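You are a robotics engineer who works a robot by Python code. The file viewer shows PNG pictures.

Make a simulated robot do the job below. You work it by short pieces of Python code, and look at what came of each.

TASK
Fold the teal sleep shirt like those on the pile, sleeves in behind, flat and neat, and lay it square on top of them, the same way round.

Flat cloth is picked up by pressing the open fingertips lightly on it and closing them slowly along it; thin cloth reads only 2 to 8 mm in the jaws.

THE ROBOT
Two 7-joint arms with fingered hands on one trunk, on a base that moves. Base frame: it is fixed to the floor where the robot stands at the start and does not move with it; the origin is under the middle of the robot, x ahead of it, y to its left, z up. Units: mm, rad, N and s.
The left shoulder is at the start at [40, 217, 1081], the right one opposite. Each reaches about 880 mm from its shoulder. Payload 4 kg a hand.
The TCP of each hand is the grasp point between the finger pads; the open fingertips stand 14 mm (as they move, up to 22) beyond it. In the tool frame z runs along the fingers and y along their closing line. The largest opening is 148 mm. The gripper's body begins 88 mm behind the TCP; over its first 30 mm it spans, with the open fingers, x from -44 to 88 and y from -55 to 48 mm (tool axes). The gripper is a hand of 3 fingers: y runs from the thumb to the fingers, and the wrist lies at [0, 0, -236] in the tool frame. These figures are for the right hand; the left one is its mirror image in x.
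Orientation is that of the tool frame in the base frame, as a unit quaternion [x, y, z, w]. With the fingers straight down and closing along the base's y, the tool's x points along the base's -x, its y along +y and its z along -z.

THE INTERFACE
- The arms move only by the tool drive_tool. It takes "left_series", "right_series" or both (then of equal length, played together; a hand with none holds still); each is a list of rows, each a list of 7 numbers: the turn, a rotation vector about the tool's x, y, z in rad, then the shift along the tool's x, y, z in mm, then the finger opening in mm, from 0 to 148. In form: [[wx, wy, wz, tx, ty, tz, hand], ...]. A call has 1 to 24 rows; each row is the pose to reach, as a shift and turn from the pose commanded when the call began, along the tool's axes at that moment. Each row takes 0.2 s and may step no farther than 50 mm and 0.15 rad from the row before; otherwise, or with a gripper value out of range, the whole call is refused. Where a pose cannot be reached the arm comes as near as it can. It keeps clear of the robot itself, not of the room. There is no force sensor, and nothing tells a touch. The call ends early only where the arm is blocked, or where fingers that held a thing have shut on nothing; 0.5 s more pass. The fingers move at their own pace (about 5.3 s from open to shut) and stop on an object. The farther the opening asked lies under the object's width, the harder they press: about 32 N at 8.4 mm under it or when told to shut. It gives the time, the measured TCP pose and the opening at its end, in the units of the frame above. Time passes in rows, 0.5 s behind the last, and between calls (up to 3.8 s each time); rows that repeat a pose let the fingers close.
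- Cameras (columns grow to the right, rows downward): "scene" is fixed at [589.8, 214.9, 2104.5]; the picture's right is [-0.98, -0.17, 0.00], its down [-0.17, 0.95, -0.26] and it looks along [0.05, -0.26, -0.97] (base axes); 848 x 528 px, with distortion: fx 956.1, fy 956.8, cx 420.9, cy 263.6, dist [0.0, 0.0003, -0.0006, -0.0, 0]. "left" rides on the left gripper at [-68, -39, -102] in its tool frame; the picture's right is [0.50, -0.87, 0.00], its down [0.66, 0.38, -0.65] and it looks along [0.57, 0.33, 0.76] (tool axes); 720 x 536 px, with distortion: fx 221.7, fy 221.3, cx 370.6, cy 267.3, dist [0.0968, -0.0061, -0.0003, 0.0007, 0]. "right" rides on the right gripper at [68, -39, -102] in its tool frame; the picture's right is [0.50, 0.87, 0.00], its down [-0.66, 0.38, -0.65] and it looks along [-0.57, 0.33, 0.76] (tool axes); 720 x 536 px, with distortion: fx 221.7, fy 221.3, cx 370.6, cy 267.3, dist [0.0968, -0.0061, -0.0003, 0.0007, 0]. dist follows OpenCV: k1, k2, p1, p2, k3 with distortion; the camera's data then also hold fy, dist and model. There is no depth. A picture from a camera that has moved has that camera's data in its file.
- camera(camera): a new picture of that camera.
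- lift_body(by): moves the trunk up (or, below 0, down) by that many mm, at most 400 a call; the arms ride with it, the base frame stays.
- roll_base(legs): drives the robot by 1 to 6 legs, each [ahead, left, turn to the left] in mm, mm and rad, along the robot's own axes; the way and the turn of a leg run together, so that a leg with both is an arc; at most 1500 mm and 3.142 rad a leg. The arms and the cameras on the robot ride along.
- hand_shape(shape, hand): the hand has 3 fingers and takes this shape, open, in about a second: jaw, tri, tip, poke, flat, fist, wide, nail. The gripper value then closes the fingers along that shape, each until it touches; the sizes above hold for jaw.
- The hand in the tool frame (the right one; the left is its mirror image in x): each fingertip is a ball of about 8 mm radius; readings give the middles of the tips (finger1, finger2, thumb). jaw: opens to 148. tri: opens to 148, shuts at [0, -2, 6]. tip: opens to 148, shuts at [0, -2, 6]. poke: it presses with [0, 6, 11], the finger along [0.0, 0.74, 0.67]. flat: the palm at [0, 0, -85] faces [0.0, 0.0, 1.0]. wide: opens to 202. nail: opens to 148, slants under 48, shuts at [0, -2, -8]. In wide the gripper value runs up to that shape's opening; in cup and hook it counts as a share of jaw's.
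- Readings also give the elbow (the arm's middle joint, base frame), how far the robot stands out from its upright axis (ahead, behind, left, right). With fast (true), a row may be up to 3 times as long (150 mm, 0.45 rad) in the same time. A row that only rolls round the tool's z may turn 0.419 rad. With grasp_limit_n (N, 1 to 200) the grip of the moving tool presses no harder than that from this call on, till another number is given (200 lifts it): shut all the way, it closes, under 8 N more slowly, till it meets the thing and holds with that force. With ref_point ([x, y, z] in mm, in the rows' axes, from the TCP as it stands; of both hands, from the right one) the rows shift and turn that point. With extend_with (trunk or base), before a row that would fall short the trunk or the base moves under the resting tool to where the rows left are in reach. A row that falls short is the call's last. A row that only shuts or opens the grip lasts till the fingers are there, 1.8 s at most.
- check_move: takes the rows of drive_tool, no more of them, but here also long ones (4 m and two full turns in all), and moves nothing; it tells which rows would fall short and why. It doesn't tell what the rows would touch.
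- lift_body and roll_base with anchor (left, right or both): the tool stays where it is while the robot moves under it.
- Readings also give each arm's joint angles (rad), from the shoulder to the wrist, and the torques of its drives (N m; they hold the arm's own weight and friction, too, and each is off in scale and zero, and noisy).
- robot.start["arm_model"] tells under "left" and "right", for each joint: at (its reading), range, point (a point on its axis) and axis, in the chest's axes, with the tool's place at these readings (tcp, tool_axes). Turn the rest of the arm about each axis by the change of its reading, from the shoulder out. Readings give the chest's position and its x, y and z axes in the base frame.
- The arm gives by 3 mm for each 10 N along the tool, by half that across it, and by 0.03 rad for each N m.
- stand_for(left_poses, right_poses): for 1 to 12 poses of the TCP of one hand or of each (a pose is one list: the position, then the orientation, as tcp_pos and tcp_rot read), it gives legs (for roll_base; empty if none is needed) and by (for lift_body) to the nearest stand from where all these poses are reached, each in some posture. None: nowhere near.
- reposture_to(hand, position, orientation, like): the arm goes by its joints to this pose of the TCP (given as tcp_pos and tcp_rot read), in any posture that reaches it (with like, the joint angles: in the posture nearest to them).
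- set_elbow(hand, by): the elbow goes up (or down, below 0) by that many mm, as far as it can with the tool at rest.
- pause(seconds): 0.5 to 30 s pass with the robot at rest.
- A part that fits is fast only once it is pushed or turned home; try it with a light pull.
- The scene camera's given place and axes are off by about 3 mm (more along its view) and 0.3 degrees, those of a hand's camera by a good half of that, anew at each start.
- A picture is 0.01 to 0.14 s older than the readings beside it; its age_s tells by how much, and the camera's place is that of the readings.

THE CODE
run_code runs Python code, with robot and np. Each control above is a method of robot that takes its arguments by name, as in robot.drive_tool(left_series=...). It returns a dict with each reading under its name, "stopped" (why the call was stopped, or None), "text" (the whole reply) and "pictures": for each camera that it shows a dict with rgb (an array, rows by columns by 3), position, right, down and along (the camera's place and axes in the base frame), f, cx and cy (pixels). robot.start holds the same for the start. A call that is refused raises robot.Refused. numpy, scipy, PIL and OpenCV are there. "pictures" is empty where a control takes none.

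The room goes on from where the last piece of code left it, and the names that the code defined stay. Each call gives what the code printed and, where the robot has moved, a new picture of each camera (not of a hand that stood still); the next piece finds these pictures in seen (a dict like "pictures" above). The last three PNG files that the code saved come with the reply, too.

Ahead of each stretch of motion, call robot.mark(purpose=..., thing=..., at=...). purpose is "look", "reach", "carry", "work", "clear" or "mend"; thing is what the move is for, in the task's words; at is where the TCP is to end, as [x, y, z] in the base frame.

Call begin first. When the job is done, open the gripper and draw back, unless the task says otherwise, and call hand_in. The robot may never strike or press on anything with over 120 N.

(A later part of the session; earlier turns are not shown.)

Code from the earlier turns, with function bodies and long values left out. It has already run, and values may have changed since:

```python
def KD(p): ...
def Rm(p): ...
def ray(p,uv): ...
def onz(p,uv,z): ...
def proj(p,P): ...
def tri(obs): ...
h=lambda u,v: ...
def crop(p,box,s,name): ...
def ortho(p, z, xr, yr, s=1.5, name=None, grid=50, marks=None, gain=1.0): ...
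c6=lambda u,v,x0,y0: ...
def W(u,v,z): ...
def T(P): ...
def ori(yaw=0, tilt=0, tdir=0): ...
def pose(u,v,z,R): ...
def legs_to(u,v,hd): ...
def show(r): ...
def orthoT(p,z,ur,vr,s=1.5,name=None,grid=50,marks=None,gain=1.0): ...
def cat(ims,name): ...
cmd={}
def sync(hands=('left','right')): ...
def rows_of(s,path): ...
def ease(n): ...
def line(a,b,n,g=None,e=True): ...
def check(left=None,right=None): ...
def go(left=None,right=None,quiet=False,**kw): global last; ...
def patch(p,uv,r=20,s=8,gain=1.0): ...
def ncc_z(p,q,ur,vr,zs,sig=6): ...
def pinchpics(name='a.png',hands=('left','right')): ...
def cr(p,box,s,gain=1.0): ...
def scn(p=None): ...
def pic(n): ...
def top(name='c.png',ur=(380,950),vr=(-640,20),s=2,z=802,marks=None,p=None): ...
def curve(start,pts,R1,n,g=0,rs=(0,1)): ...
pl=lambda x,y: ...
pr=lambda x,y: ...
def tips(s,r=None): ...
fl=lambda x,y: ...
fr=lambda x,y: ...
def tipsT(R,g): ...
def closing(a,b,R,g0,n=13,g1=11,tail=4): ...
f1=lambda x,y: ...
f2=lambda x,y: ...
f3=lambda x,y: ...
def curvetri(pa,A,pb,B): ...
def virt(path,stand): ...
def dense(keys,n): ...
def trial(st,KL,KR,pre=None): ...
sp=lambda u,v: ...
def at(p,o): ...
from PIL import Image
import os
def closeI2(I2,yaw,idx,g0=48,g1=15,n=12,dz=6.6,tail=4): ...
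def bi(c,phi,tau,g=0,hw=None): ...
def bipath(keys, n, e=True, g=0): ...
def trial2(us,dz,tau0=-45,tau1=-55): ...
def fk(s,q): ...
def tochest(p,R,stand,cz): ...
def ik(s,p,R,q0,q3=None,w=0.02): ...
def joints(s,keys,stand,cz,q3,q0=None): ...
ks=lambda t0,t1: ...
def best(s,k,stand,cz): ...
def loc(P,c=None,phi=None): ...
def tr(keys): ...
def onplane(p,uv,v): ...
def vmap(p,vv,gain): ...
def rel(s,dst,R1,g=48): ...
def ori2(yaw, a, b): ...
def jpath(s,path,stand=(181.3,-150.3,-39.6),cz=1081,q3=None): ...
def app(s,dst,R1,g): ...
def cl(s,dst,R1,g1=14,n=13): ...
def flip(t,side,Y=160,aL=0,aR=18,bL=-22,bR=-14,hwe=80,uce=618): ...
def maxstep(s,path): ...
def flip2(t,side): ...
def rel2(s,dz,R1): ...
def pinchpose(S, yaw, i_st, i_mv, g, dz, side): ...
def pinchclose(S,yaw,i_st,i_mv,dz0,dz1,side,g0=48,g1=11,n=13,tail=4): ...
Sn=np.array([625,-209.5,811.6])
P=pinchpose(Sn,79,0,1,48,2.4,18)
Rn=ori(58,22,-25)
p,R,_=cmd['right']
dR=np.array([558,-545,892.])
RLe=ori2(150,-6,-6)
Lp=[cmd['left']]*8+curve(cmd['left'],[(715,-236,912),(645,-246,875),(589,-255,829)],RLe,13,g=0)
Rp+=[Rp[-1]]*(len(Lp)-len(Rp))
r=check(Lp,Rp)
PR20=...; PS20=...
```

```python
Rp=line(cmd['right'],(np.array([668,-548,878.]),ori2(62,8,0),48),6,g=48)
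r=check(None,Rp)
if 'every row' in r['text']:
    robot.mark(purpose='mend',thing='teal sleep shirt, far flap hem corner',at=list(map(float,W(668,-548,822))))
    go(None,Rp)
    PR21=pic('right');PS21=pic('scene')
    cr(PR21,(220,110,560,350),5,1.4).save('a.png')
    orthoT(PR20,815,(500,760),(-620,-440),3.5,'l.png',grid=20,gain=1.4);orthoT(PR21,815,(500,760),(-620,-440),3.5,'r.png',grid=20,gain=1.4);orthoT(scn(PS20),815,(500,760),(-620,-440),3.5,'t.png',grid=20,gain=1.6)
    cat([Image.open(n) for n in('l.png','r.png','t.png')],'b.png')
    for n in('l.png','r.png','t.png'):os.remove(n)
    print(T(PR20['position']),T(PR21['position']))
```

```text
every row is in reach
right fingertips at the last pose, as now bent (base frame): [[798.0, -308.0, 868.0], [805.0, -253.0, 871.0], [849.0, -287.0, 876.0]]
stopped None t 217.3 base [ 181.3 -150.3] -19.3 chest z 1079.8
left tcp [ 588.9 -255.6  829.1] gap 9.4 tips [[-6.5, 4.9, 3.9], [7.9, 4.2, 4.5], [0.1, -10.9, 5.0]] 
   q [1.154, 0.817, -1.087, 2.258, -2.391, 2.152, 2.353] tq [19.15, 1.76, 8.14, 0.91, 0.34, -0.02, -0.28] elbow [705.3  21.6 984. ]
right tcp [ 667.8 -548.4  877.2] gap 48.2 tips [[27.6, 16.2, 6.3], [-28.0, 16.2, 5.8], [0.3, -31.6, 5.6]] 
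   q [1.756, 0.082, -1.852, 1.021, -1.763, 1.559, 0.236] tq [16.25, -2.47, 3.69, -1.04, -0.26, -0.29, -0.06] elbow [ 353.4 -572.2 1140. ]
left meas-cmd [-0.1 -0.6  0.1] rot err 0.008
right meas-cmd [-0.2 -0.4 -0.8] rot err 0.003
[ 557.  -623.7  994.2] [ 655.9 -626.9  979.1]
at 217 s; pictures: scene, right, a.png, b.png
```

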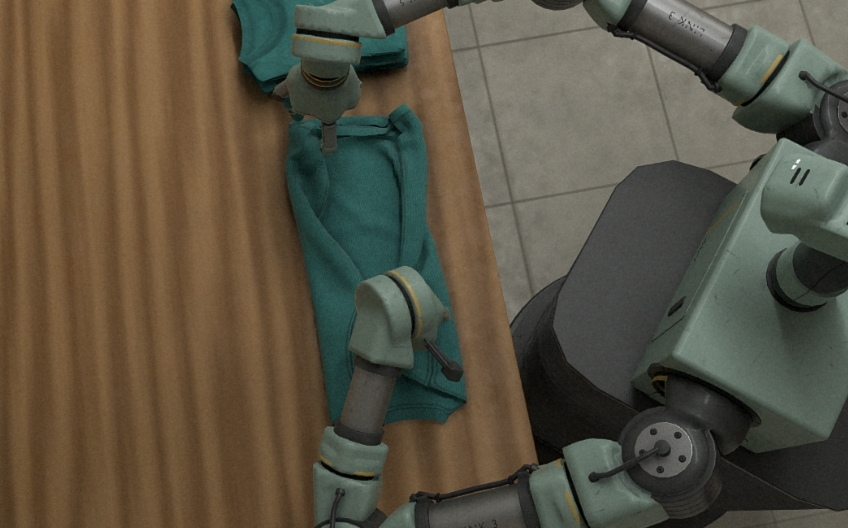

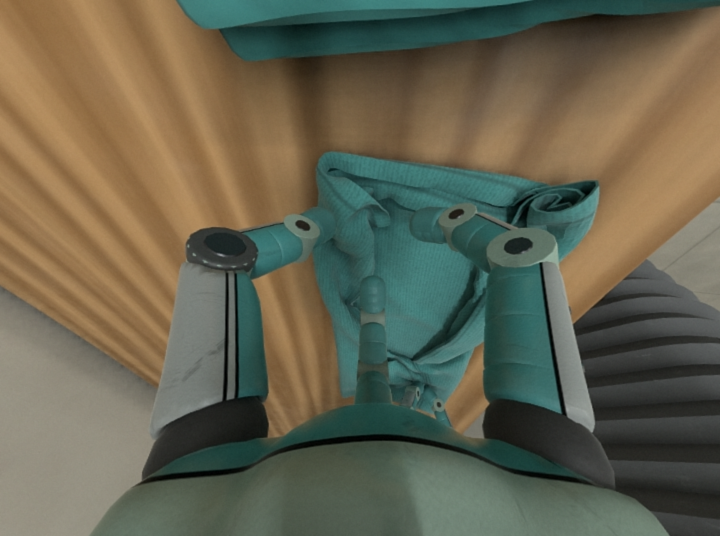

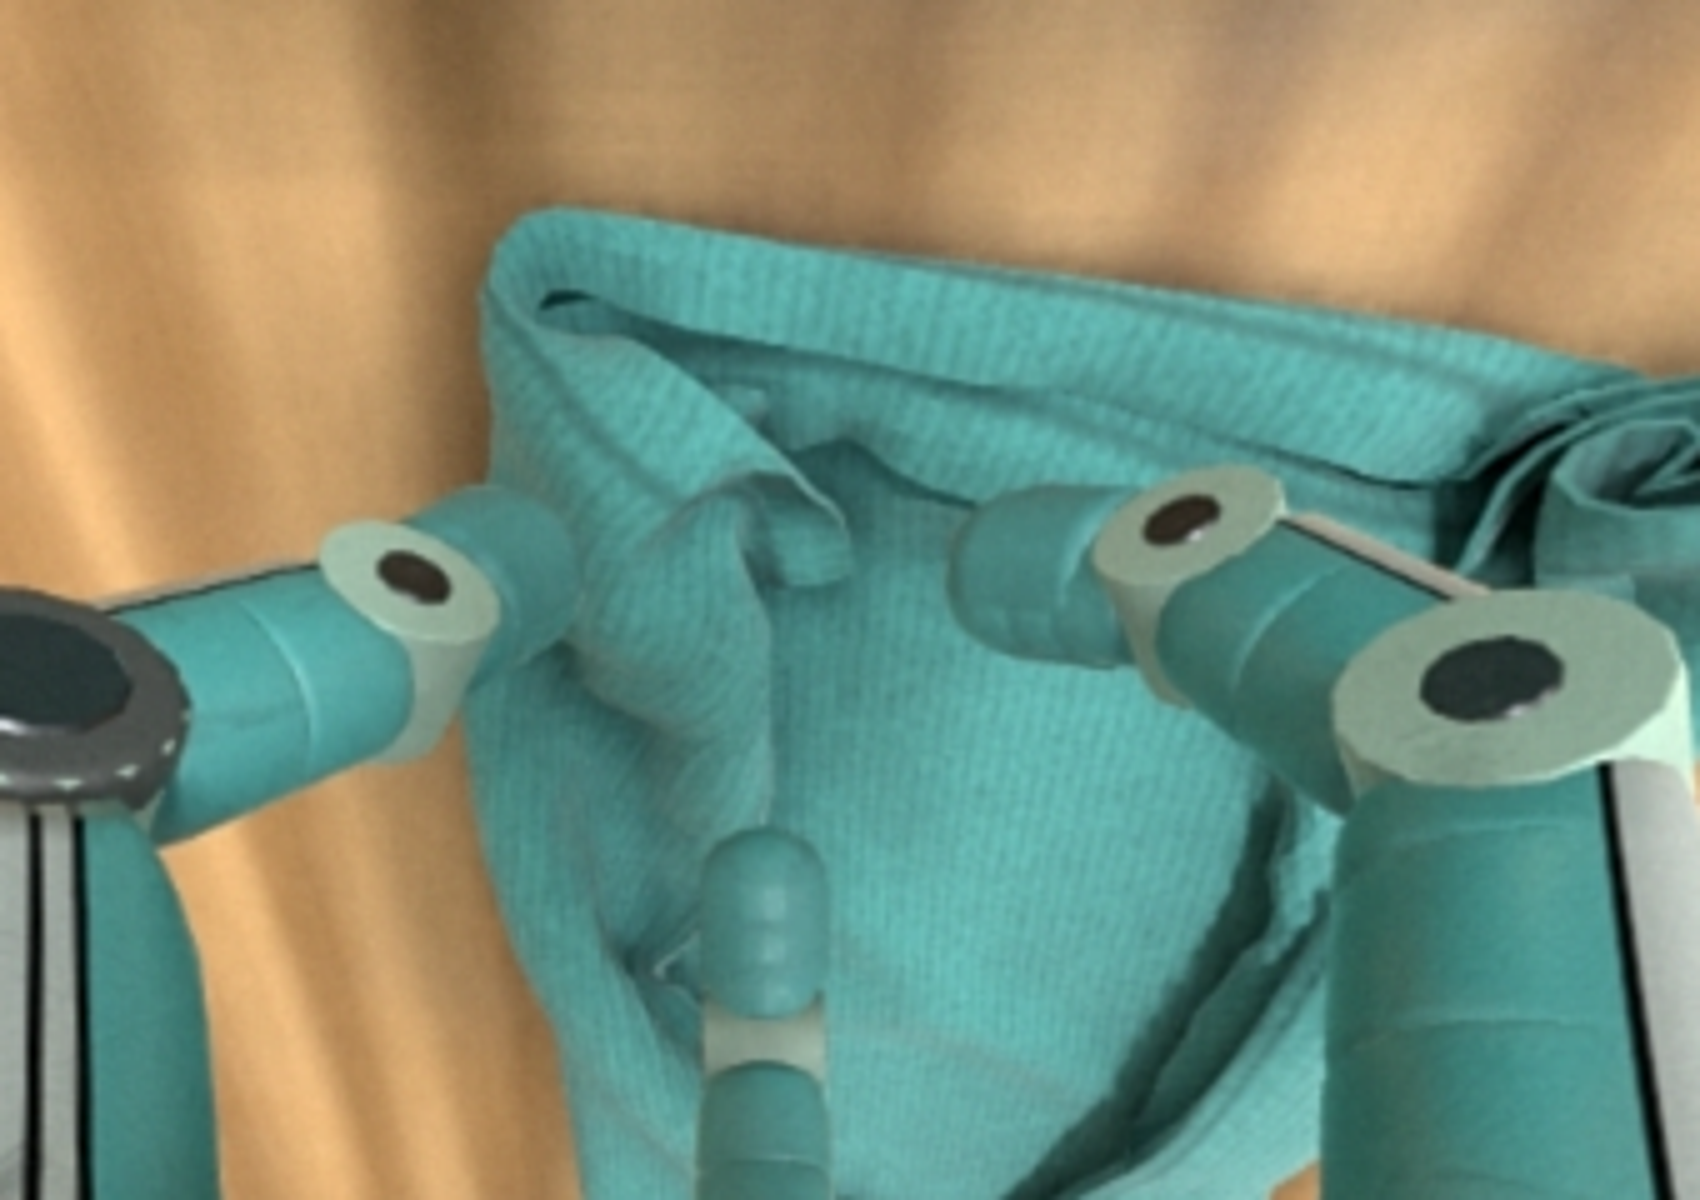

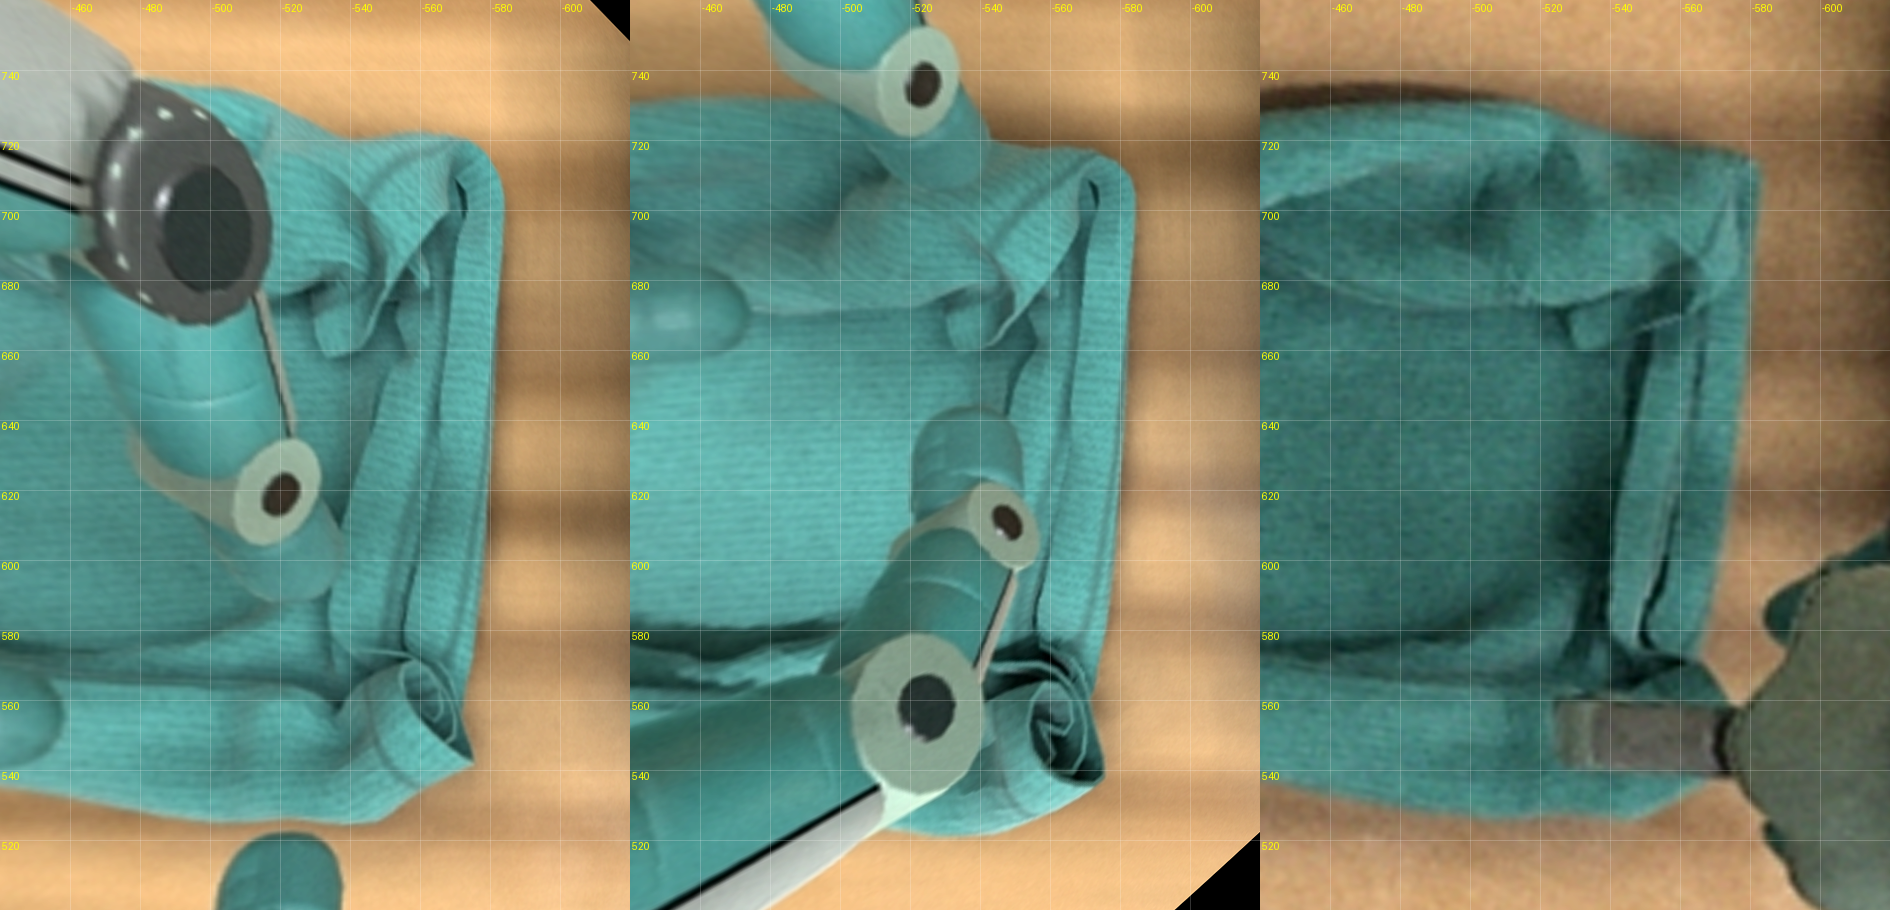

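```python
p,R,_=cmd['left']
Lp=[(p+[0,0,-3],R,15),(p+[-1,0,-3],R,20),(p+[-2,0,-2],R,25),(p+[-3,0,0],R,30),(p+[-4,0,5],R,35),(p+[-4,0,14],R,40),(p+[0,0,26],R,45)]
Lp+=curve(Lp[-1],[p+[22,0,36],(640,-255,862)],ori(150),6,g=None)
for i in range(7,13):Lp[i]=(Lp[i][0],Lp[i][1],min(76,45+5.2*(i-6)))
r=check(Lp)
if 'every row' in r['text']:
    robot.mark(purpose='mend',thing='teal sleep shirt, holding it down at the sleeves',at=list(map(float,W(640,-255,819))))
    go(Lp)
    PL22=pic('left');PS22=pic('scene')
    orthoT(PL22,812,(500,760),(-420,-120),4,'b.png',grid=20,gain=2.2)
```

```text
every row is in reach
left fingertips at the last pose, as now bent (base frame): [[681.0, -20.0, 858.0], [696.0, -23.0, 858.0], [690.0, -6.0, 857.0]]
stopped None t 220.8 base [ 181.3 -150.3] -19.3 chest z 1079.8
left tcp [ 640.5 -254.8  862.1] gap 75.4 tips [[-39.9, 23.4, 6.3], [39.9, 23.0, 6.6], [-0.8, -45.1, 5.8]] 
   q [1.363, 0.808, -1.222, 2.124, -2.417, 2.274, 2.204] tq [21.26, 0.73, 8.44, 0.09, 0.09, -0.02, -0.26] elbow [ 716.3    8.  1035. ]
right tcp [ 668.1 -548.3  877.2] gap 48.2 tips [[27.6, 16.2, 6.3], [-28.0, 16.2, 5.8], [0.3, -31.6, 5.6]] 
   q [1.756, 0.082, -1.852, 1.023, -1.765, 1.557, 0.237] tq [16.52, -1.97, 3.34, -0.63, -0.23, -0.22, -0.08] elbow [ 353.4 -572.2 1140. ]
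left meas-cmd [0.5 0.2 0.1] rot err 0.006
right meas-cmd [ 0.1 -0.3 -0.8] rot err 0.001
at 221 s; pictures: scene, left, b.png
```

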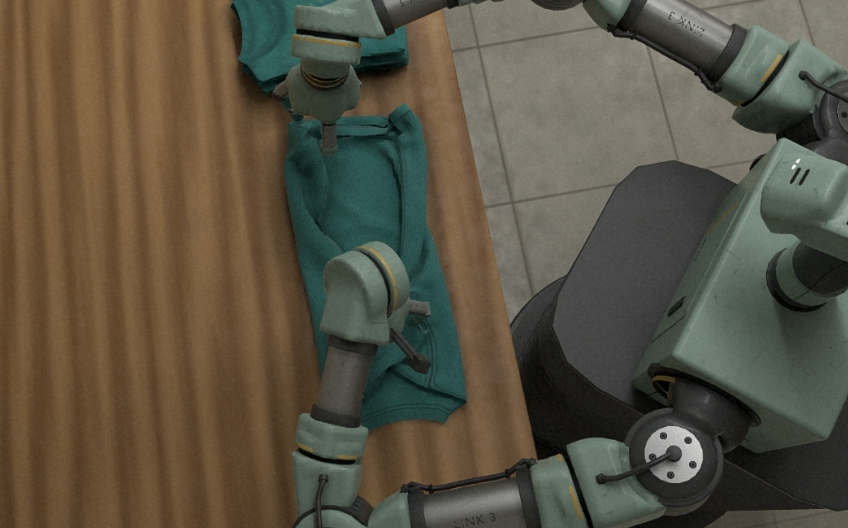

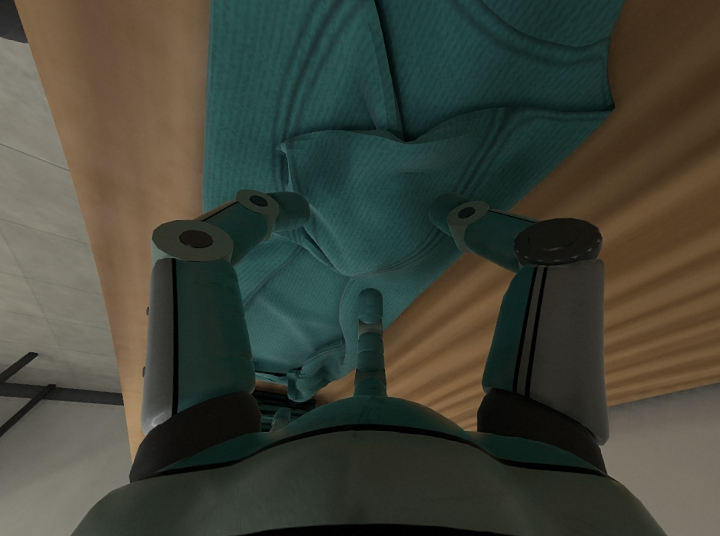

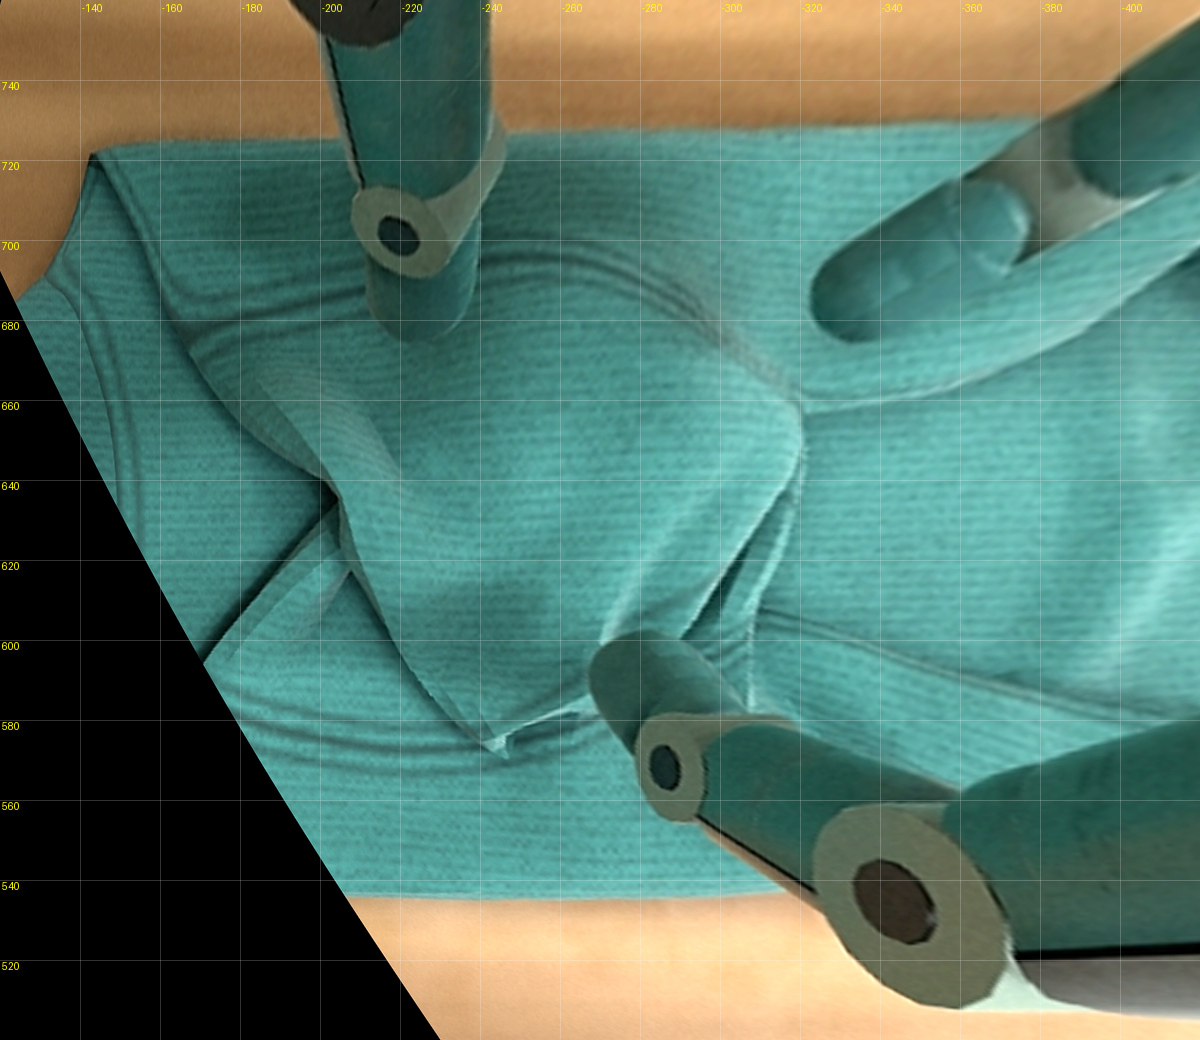

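```python
Rs=ori(60,20,270);off=tipsT(Rs,0)[1];print(tipsT(Rs,0))
def tp(u,v,z):return np.array([u,v,z])-off
Lp=line(cmd['left'],(np.array([640,-255,819.]),ori(150),76),6,g=76)
Rp=curve(cmd['right'],[tp(678,-505,858),tp(686,-476,836)],Rs,8,g=0)
Rp=[(p,R,max(0,48-6*(i+1))) for i,(p,R,g) in enumerate(Rp)]
Rp+=[(tp(686,-476,824),Rs,0),(tp(685,-479,816),Rs,0)]
Rp+=[(tp(*q),Rs,0) for q in((682,-488,814),(677,-501,814),(671,-515,814),(666,-530,814),(662,-545,814),(660,-560,814),(659,-575,814),(658,-590,814),(658,-603,815),(658,-611,821),(658,-613,835),(658,-608,858))]
Lp+=[Lp[-1]]*(len(Rp)-len(Lp))
print(len(Rp),maxstep('left',Lp),maxstep('right',Rp))
r=check(Lp,Rp)
if 'every row' in r['text']:
    robot.mark(purpose='mend',thing='teal sleep shirt, far flap and hem edge',at=list(map(float,W(658,-608,860))))
    go(Lp,Rp);print(tips('left').round(1))
    PR23=pic('right');PS23=pic('scene');PL23=pic('left')
    top('c.png',ur=(440,820),vr=(-660,-60),s=2.5,z=805,p=PS23)
    cr(PR23,(180,140,600,420),4,1.4).save('a.png')
```

```text
[[-6.9 -5.8 -4.3]
 [-0.   5.5 -8.4]
 [ 6.9 -5.8 -4.3]]
22 (np.float64(9.2), 0.0) (np.float64(23.5), 0.061)
every row is in reach
left fingertips at the last pose, as now bent (base frame): [[645.0, -33.0, 813.0], [724.0, -47.0, 813.0], [696.0, 27.0, 813.0]]
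right fingertips at the last pose, as now bent (base frame): [[810.0, -374.0, 866.0], [820.0, -321.0, 849.0], [862.0, -354.0, 866.0]]
stopped None t 225.8 base [ 181.3 -150.3] -19.3 chest z 1079.8
left tcp [ 640.5 -255.5  820. ] gap 75.8 tips [[-39.9, 23.4, 6.3], [39.9, 23.0, 6.6], [-0.8, -45.1, 5.8]] 
   q [1.269, 0.81, -1.244, 2.121, -2.475, 2.197, 2.229] tq [19.14, 1.36, 7.32, 0.63, 0.27, 0.28, -0.23] elbow [ 712.3   11.6 1009. ]
right tcp [ 658.2 -614.   865.9] gap 0.0 tips [[6.8, 4.0, 7.8], [-7.4, 4.2, 7.7], [0.0, -6.2, 8.1]] 
   q [1.791, -0.049, -2.096, 0.885, -1.895, 1.639, 0.229] tq [16.53, -2.23, 2.29, -2.03, -0.39, -0.15, -0.11] elbow [ 379.6 -536.  1145. ]
left meas-cmd [ 0.5 -0.5  1. ] rot err 0.007
right meas-cmd [ 0.2 -0.5 -0.5] rot err 0.003
[[ 594.3 -255.7  813.8]
 [ 663.5 -295.5  813.6]
 [ 662.5 -216.1  813.9]]
at 226 s; pictures: scene, right, left, c.png, a.png
```

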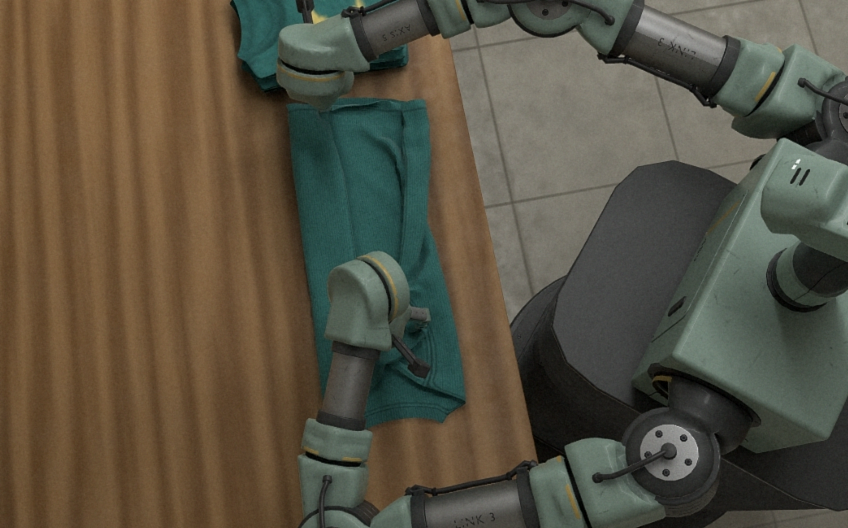

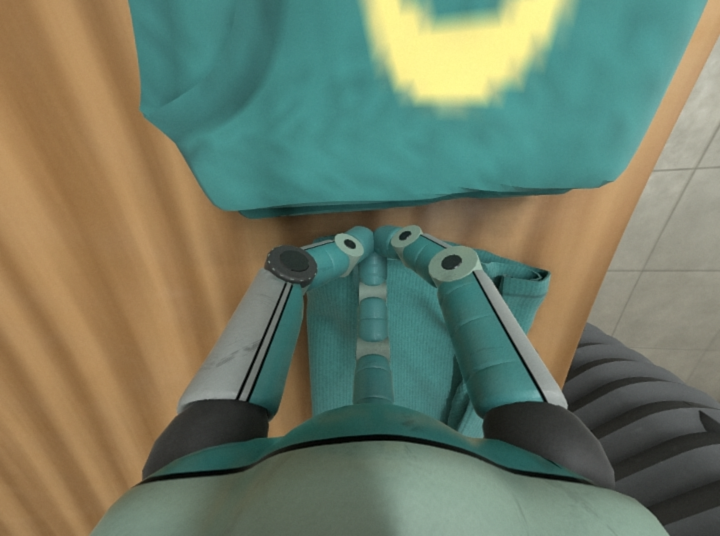

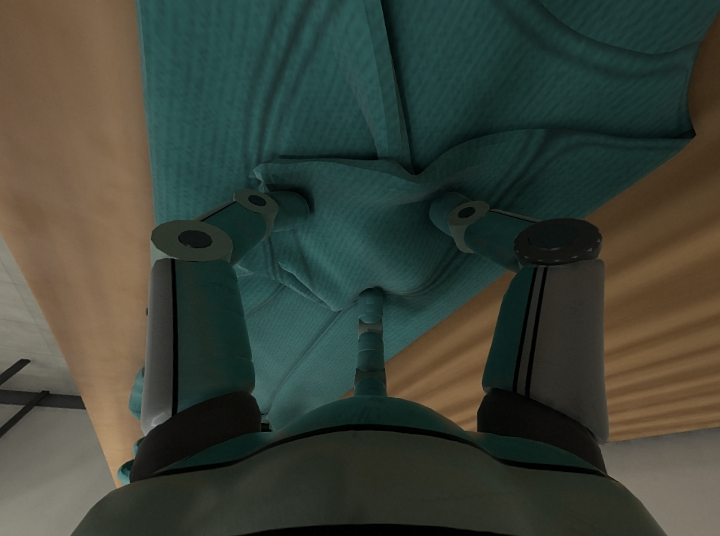

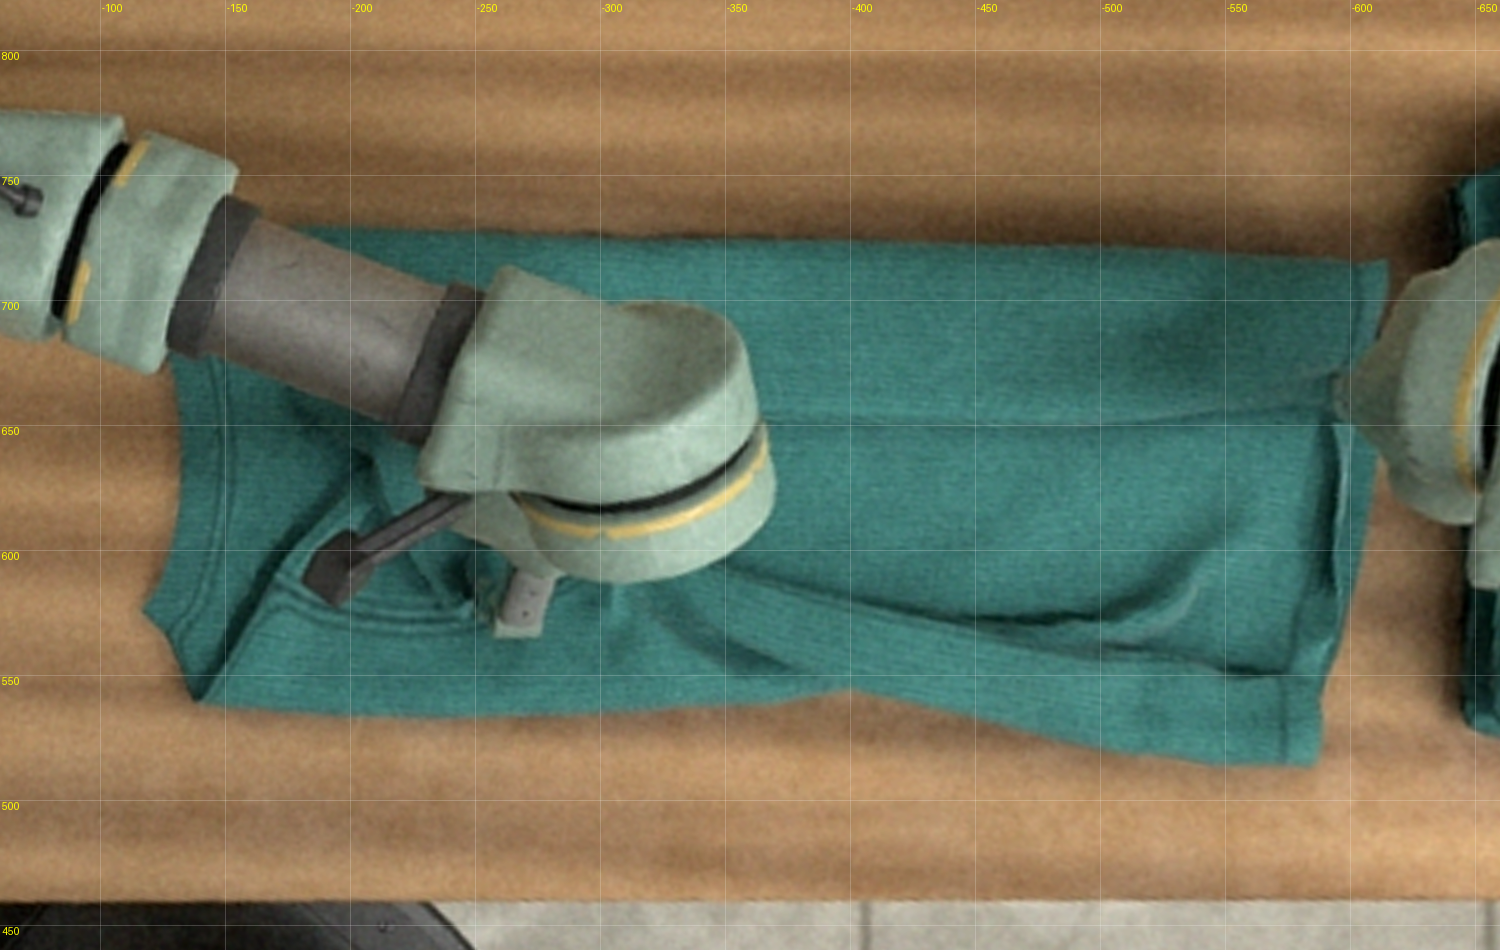

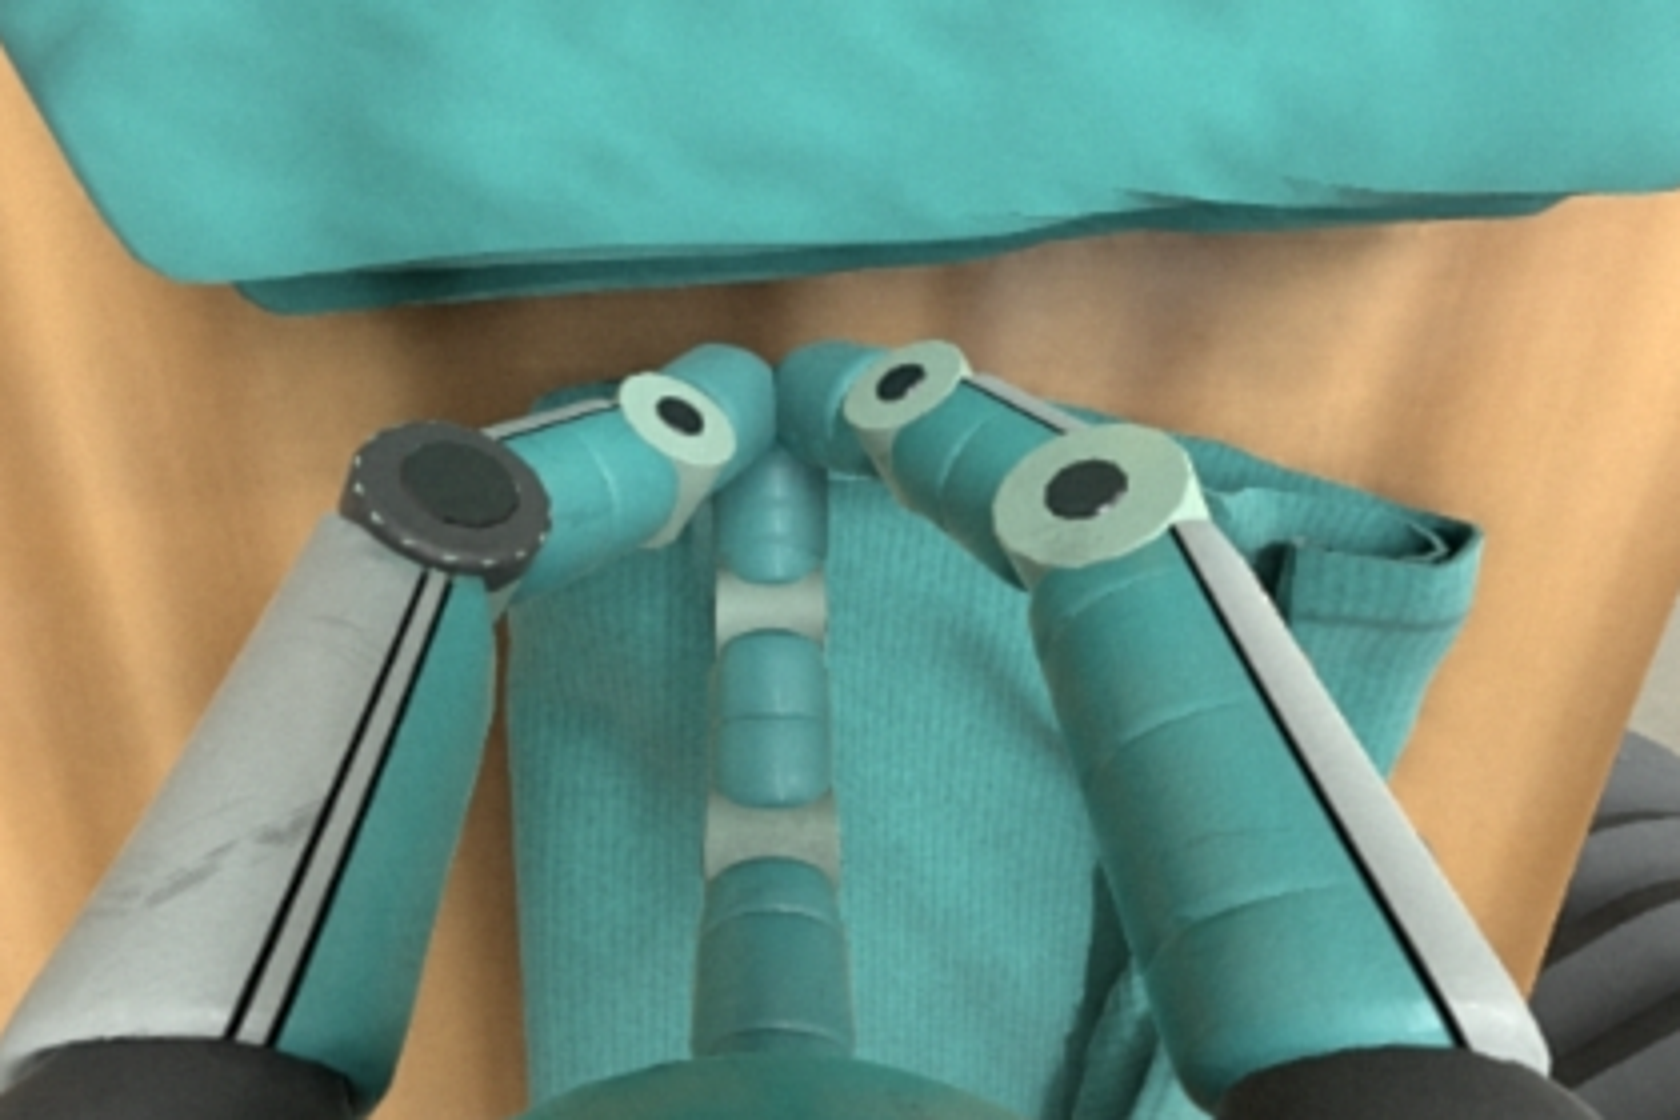

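```python
Rp=curve(cmd['right'],[(610,-585,878),(556,-565,870)],ori(62,0),9,g=0)
Rp=[(p,R,min(48,5.4*(i+1))) for i,(p,R,g) in enumerate(Rp)]
r=check(None,Rp)
if 'every row' in r['text']:
    robot.mark(purpose='mend',thing='teal sleep shirt, near flap hem corner',at=list(map(float,W(550,-565,820))))
    go(None,Rp)
    PR24=pic('right');PS24=pic('scene')
    cr(PR24,(220,110,560,350),5,1.4).save('a.png')
    orthoT(PR23,812,(490,740),(-640,-400),3,'l.png',grid=20,gain=1.4);orthoT(PR24,812,(490,740),(-640,-400),3,'r.png',grid=20,gain=1.4);orthoT(scn(PS23),812,(490,740),(-640,-400),3,'t.png',grid=20,gain=1.6)
    cat([Image.open(n) for n in('l.png','r.png','t.png')],'b.png')
    for n in('l.png','r.png','t.png'):os.remove(n)
    print(T(PR23['position']),T(PR24['position']))
```

```text
every row is in reach
right fingertips at the last pose, as now bent (base frame): [[713.0, -344.0, 863.0], [715.0, -330.0, 863.0], [725.0, -338.0, 863.0]]
stopped None t 229.6 base [ 181.3 -150.3] -19.3 chest z 1079.8
left tcp [ 640.2 -255.6  820.2] gap 75.8 tips [[-39.9, 23.4, 6.3], [39.9, 23.0, 6.6], [-0.8, -45.1, 5.8]] 
   q [1.267, 0.81, -1.244, 2.119, -2.475, 2.197, 2.227] tq [18.97, 1.37, 7.08, 0.98, 0.13, 0.16, -0.23] elbow [ 712.6   12.5 1009. ]
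right tcp [ 556.1 -566.   869.9] gap 47.5 tips [[26.9, 15.5, 6.0], [-26.0, 16.4, 5.9], [0.2, -32.5, 5.5]] 
   q [1.838, 0.318, -1.93, 1.443, -1.759, 1.597, 0.37] tq [15.05, -2.58, 4.21, -0.47, -0.09, -0.15, -0.09] elbow [ 286.4 -629.5 1164. ]
left meas-cmd [ 0.2 -0.6  1.2] rot err 0.004
right meas-cmd [ 0.1 -1.  -0.1] rot err 0.005
[ 657.7 -652.8  988.9] [ 558.1 -643.9  972.6]
at 230 s; pictures: scene, right, a.png
```

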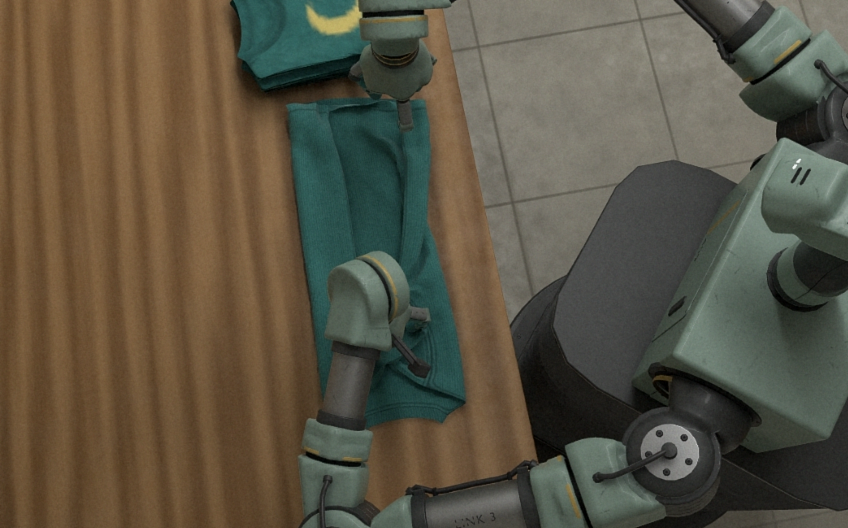

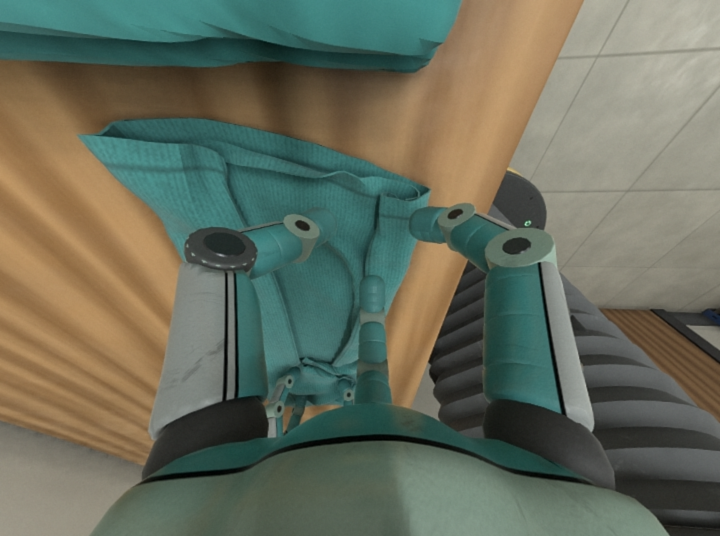

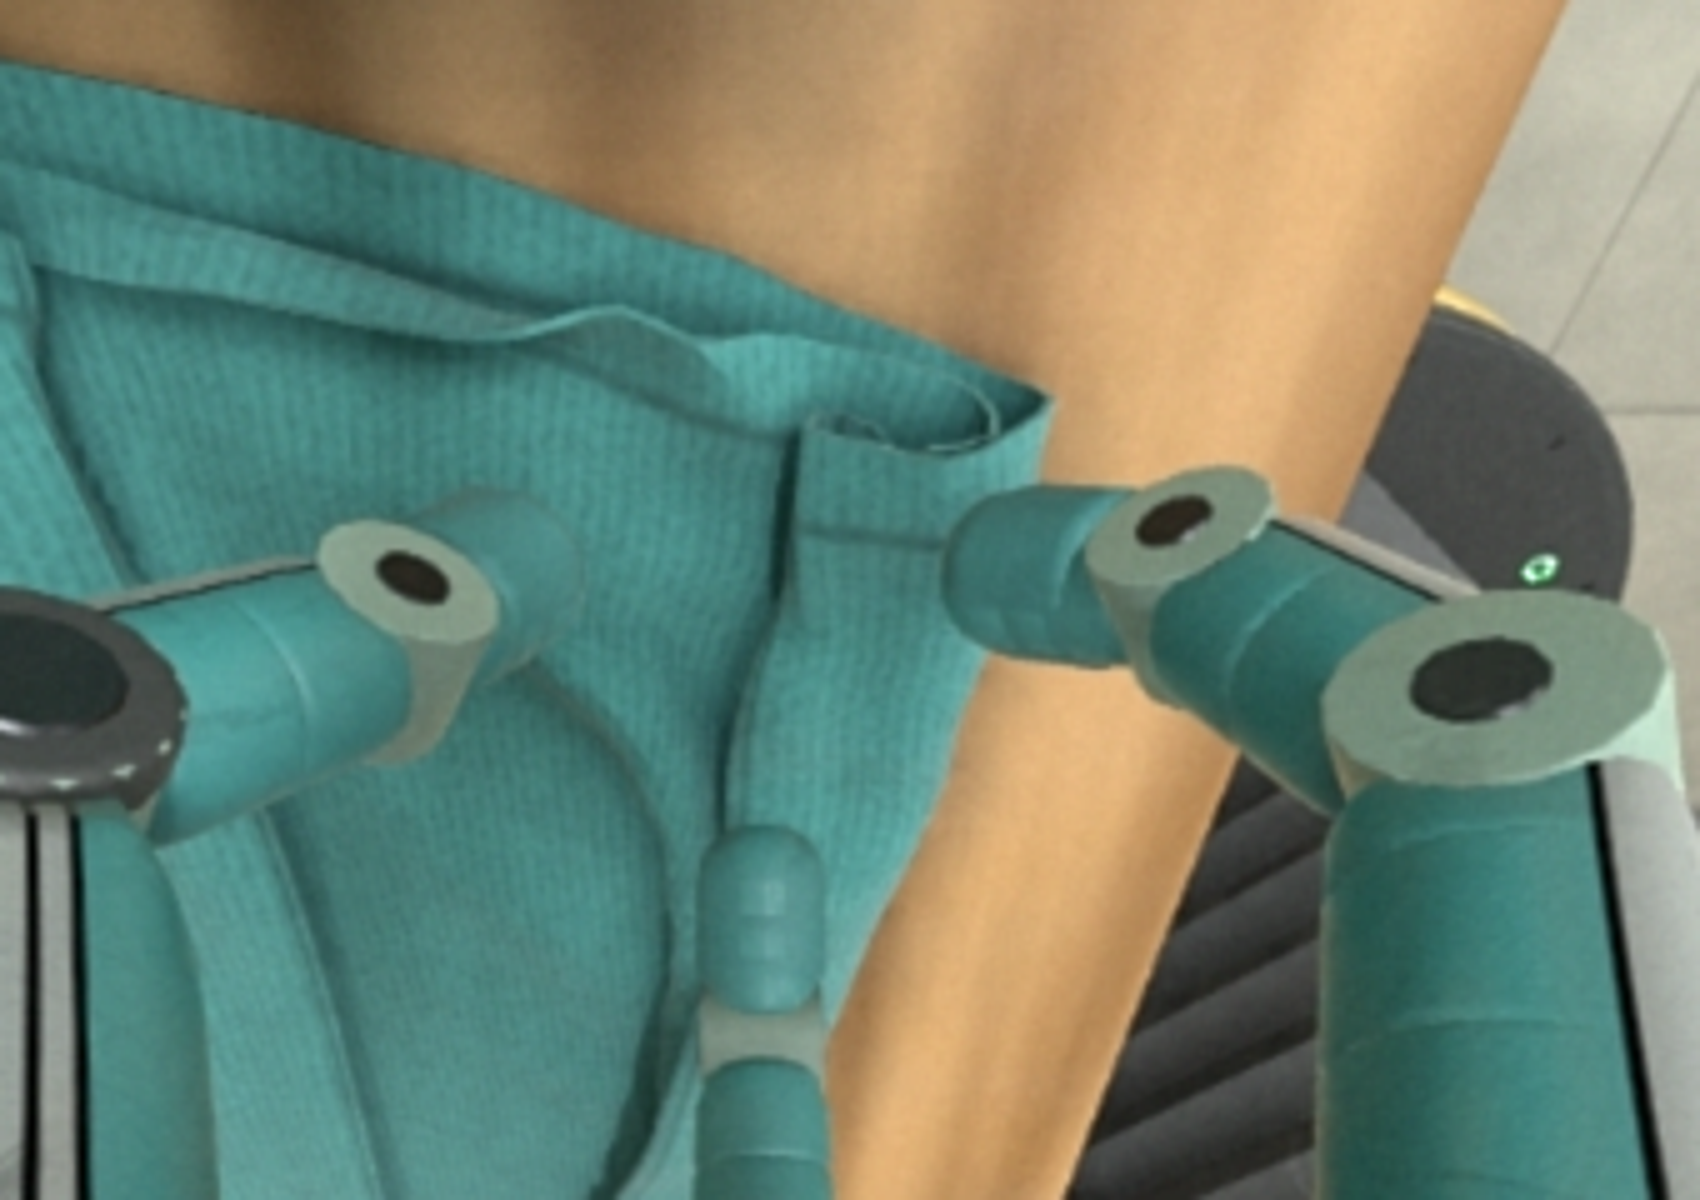

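```python
S0=robot.start['pictures']['scene']
ims=[cr(p,(220,0,430,115),4,1.6) for p in(S0,PS22,PS23,PS24)]
I=Image.new('RGB',(ims[0].width*2,ims[0].height*2))
for i,m in enumerate(ims):I.paste(m,((i%2)*m.width,(i//2)*m.height))
I.save('b.png')
```

```text
at 230 s; pictures: b.png
```

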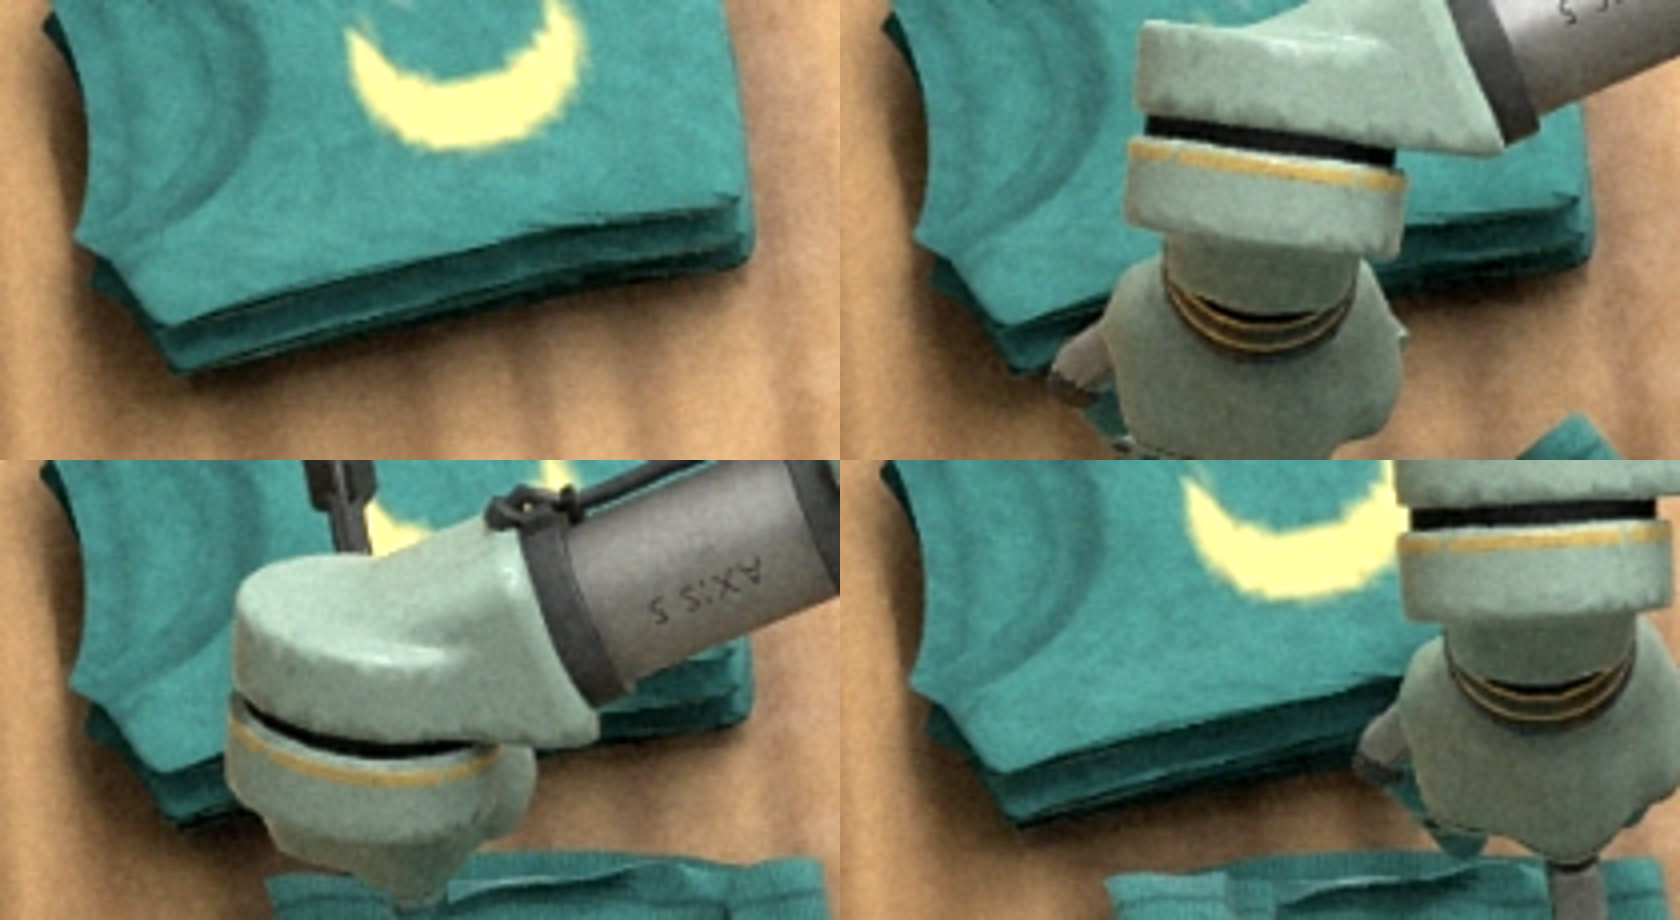

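```python
orthoT(PR23,812,(500,660),(-620,-470),4,'l.png',grid=20,gain=1.4);orthoT(PR24,812,(500,660),(-620,-470),4,'r.png',grid=20,gain=1.4);orthoT(scn(PS23),812,(500,660),(-620,-470),4,'t.png',grid=20,gain=1.6)
cat([Image.open(n) for n in('l.png','r.png','t.png')],'b.png')
for n in('l.png','r.png','t.png'):os.remove(n)
pp=[pic('right')['rgb'].astype(float) for i in range(6)];PRa=dict(PR24);PRa['rgb']=np.mean(pp,0)
cr(PRa,(320,160,450,260),12,1.5).save('a.png')
```

```text
at 230 s; pictures: b.png, a.png
```

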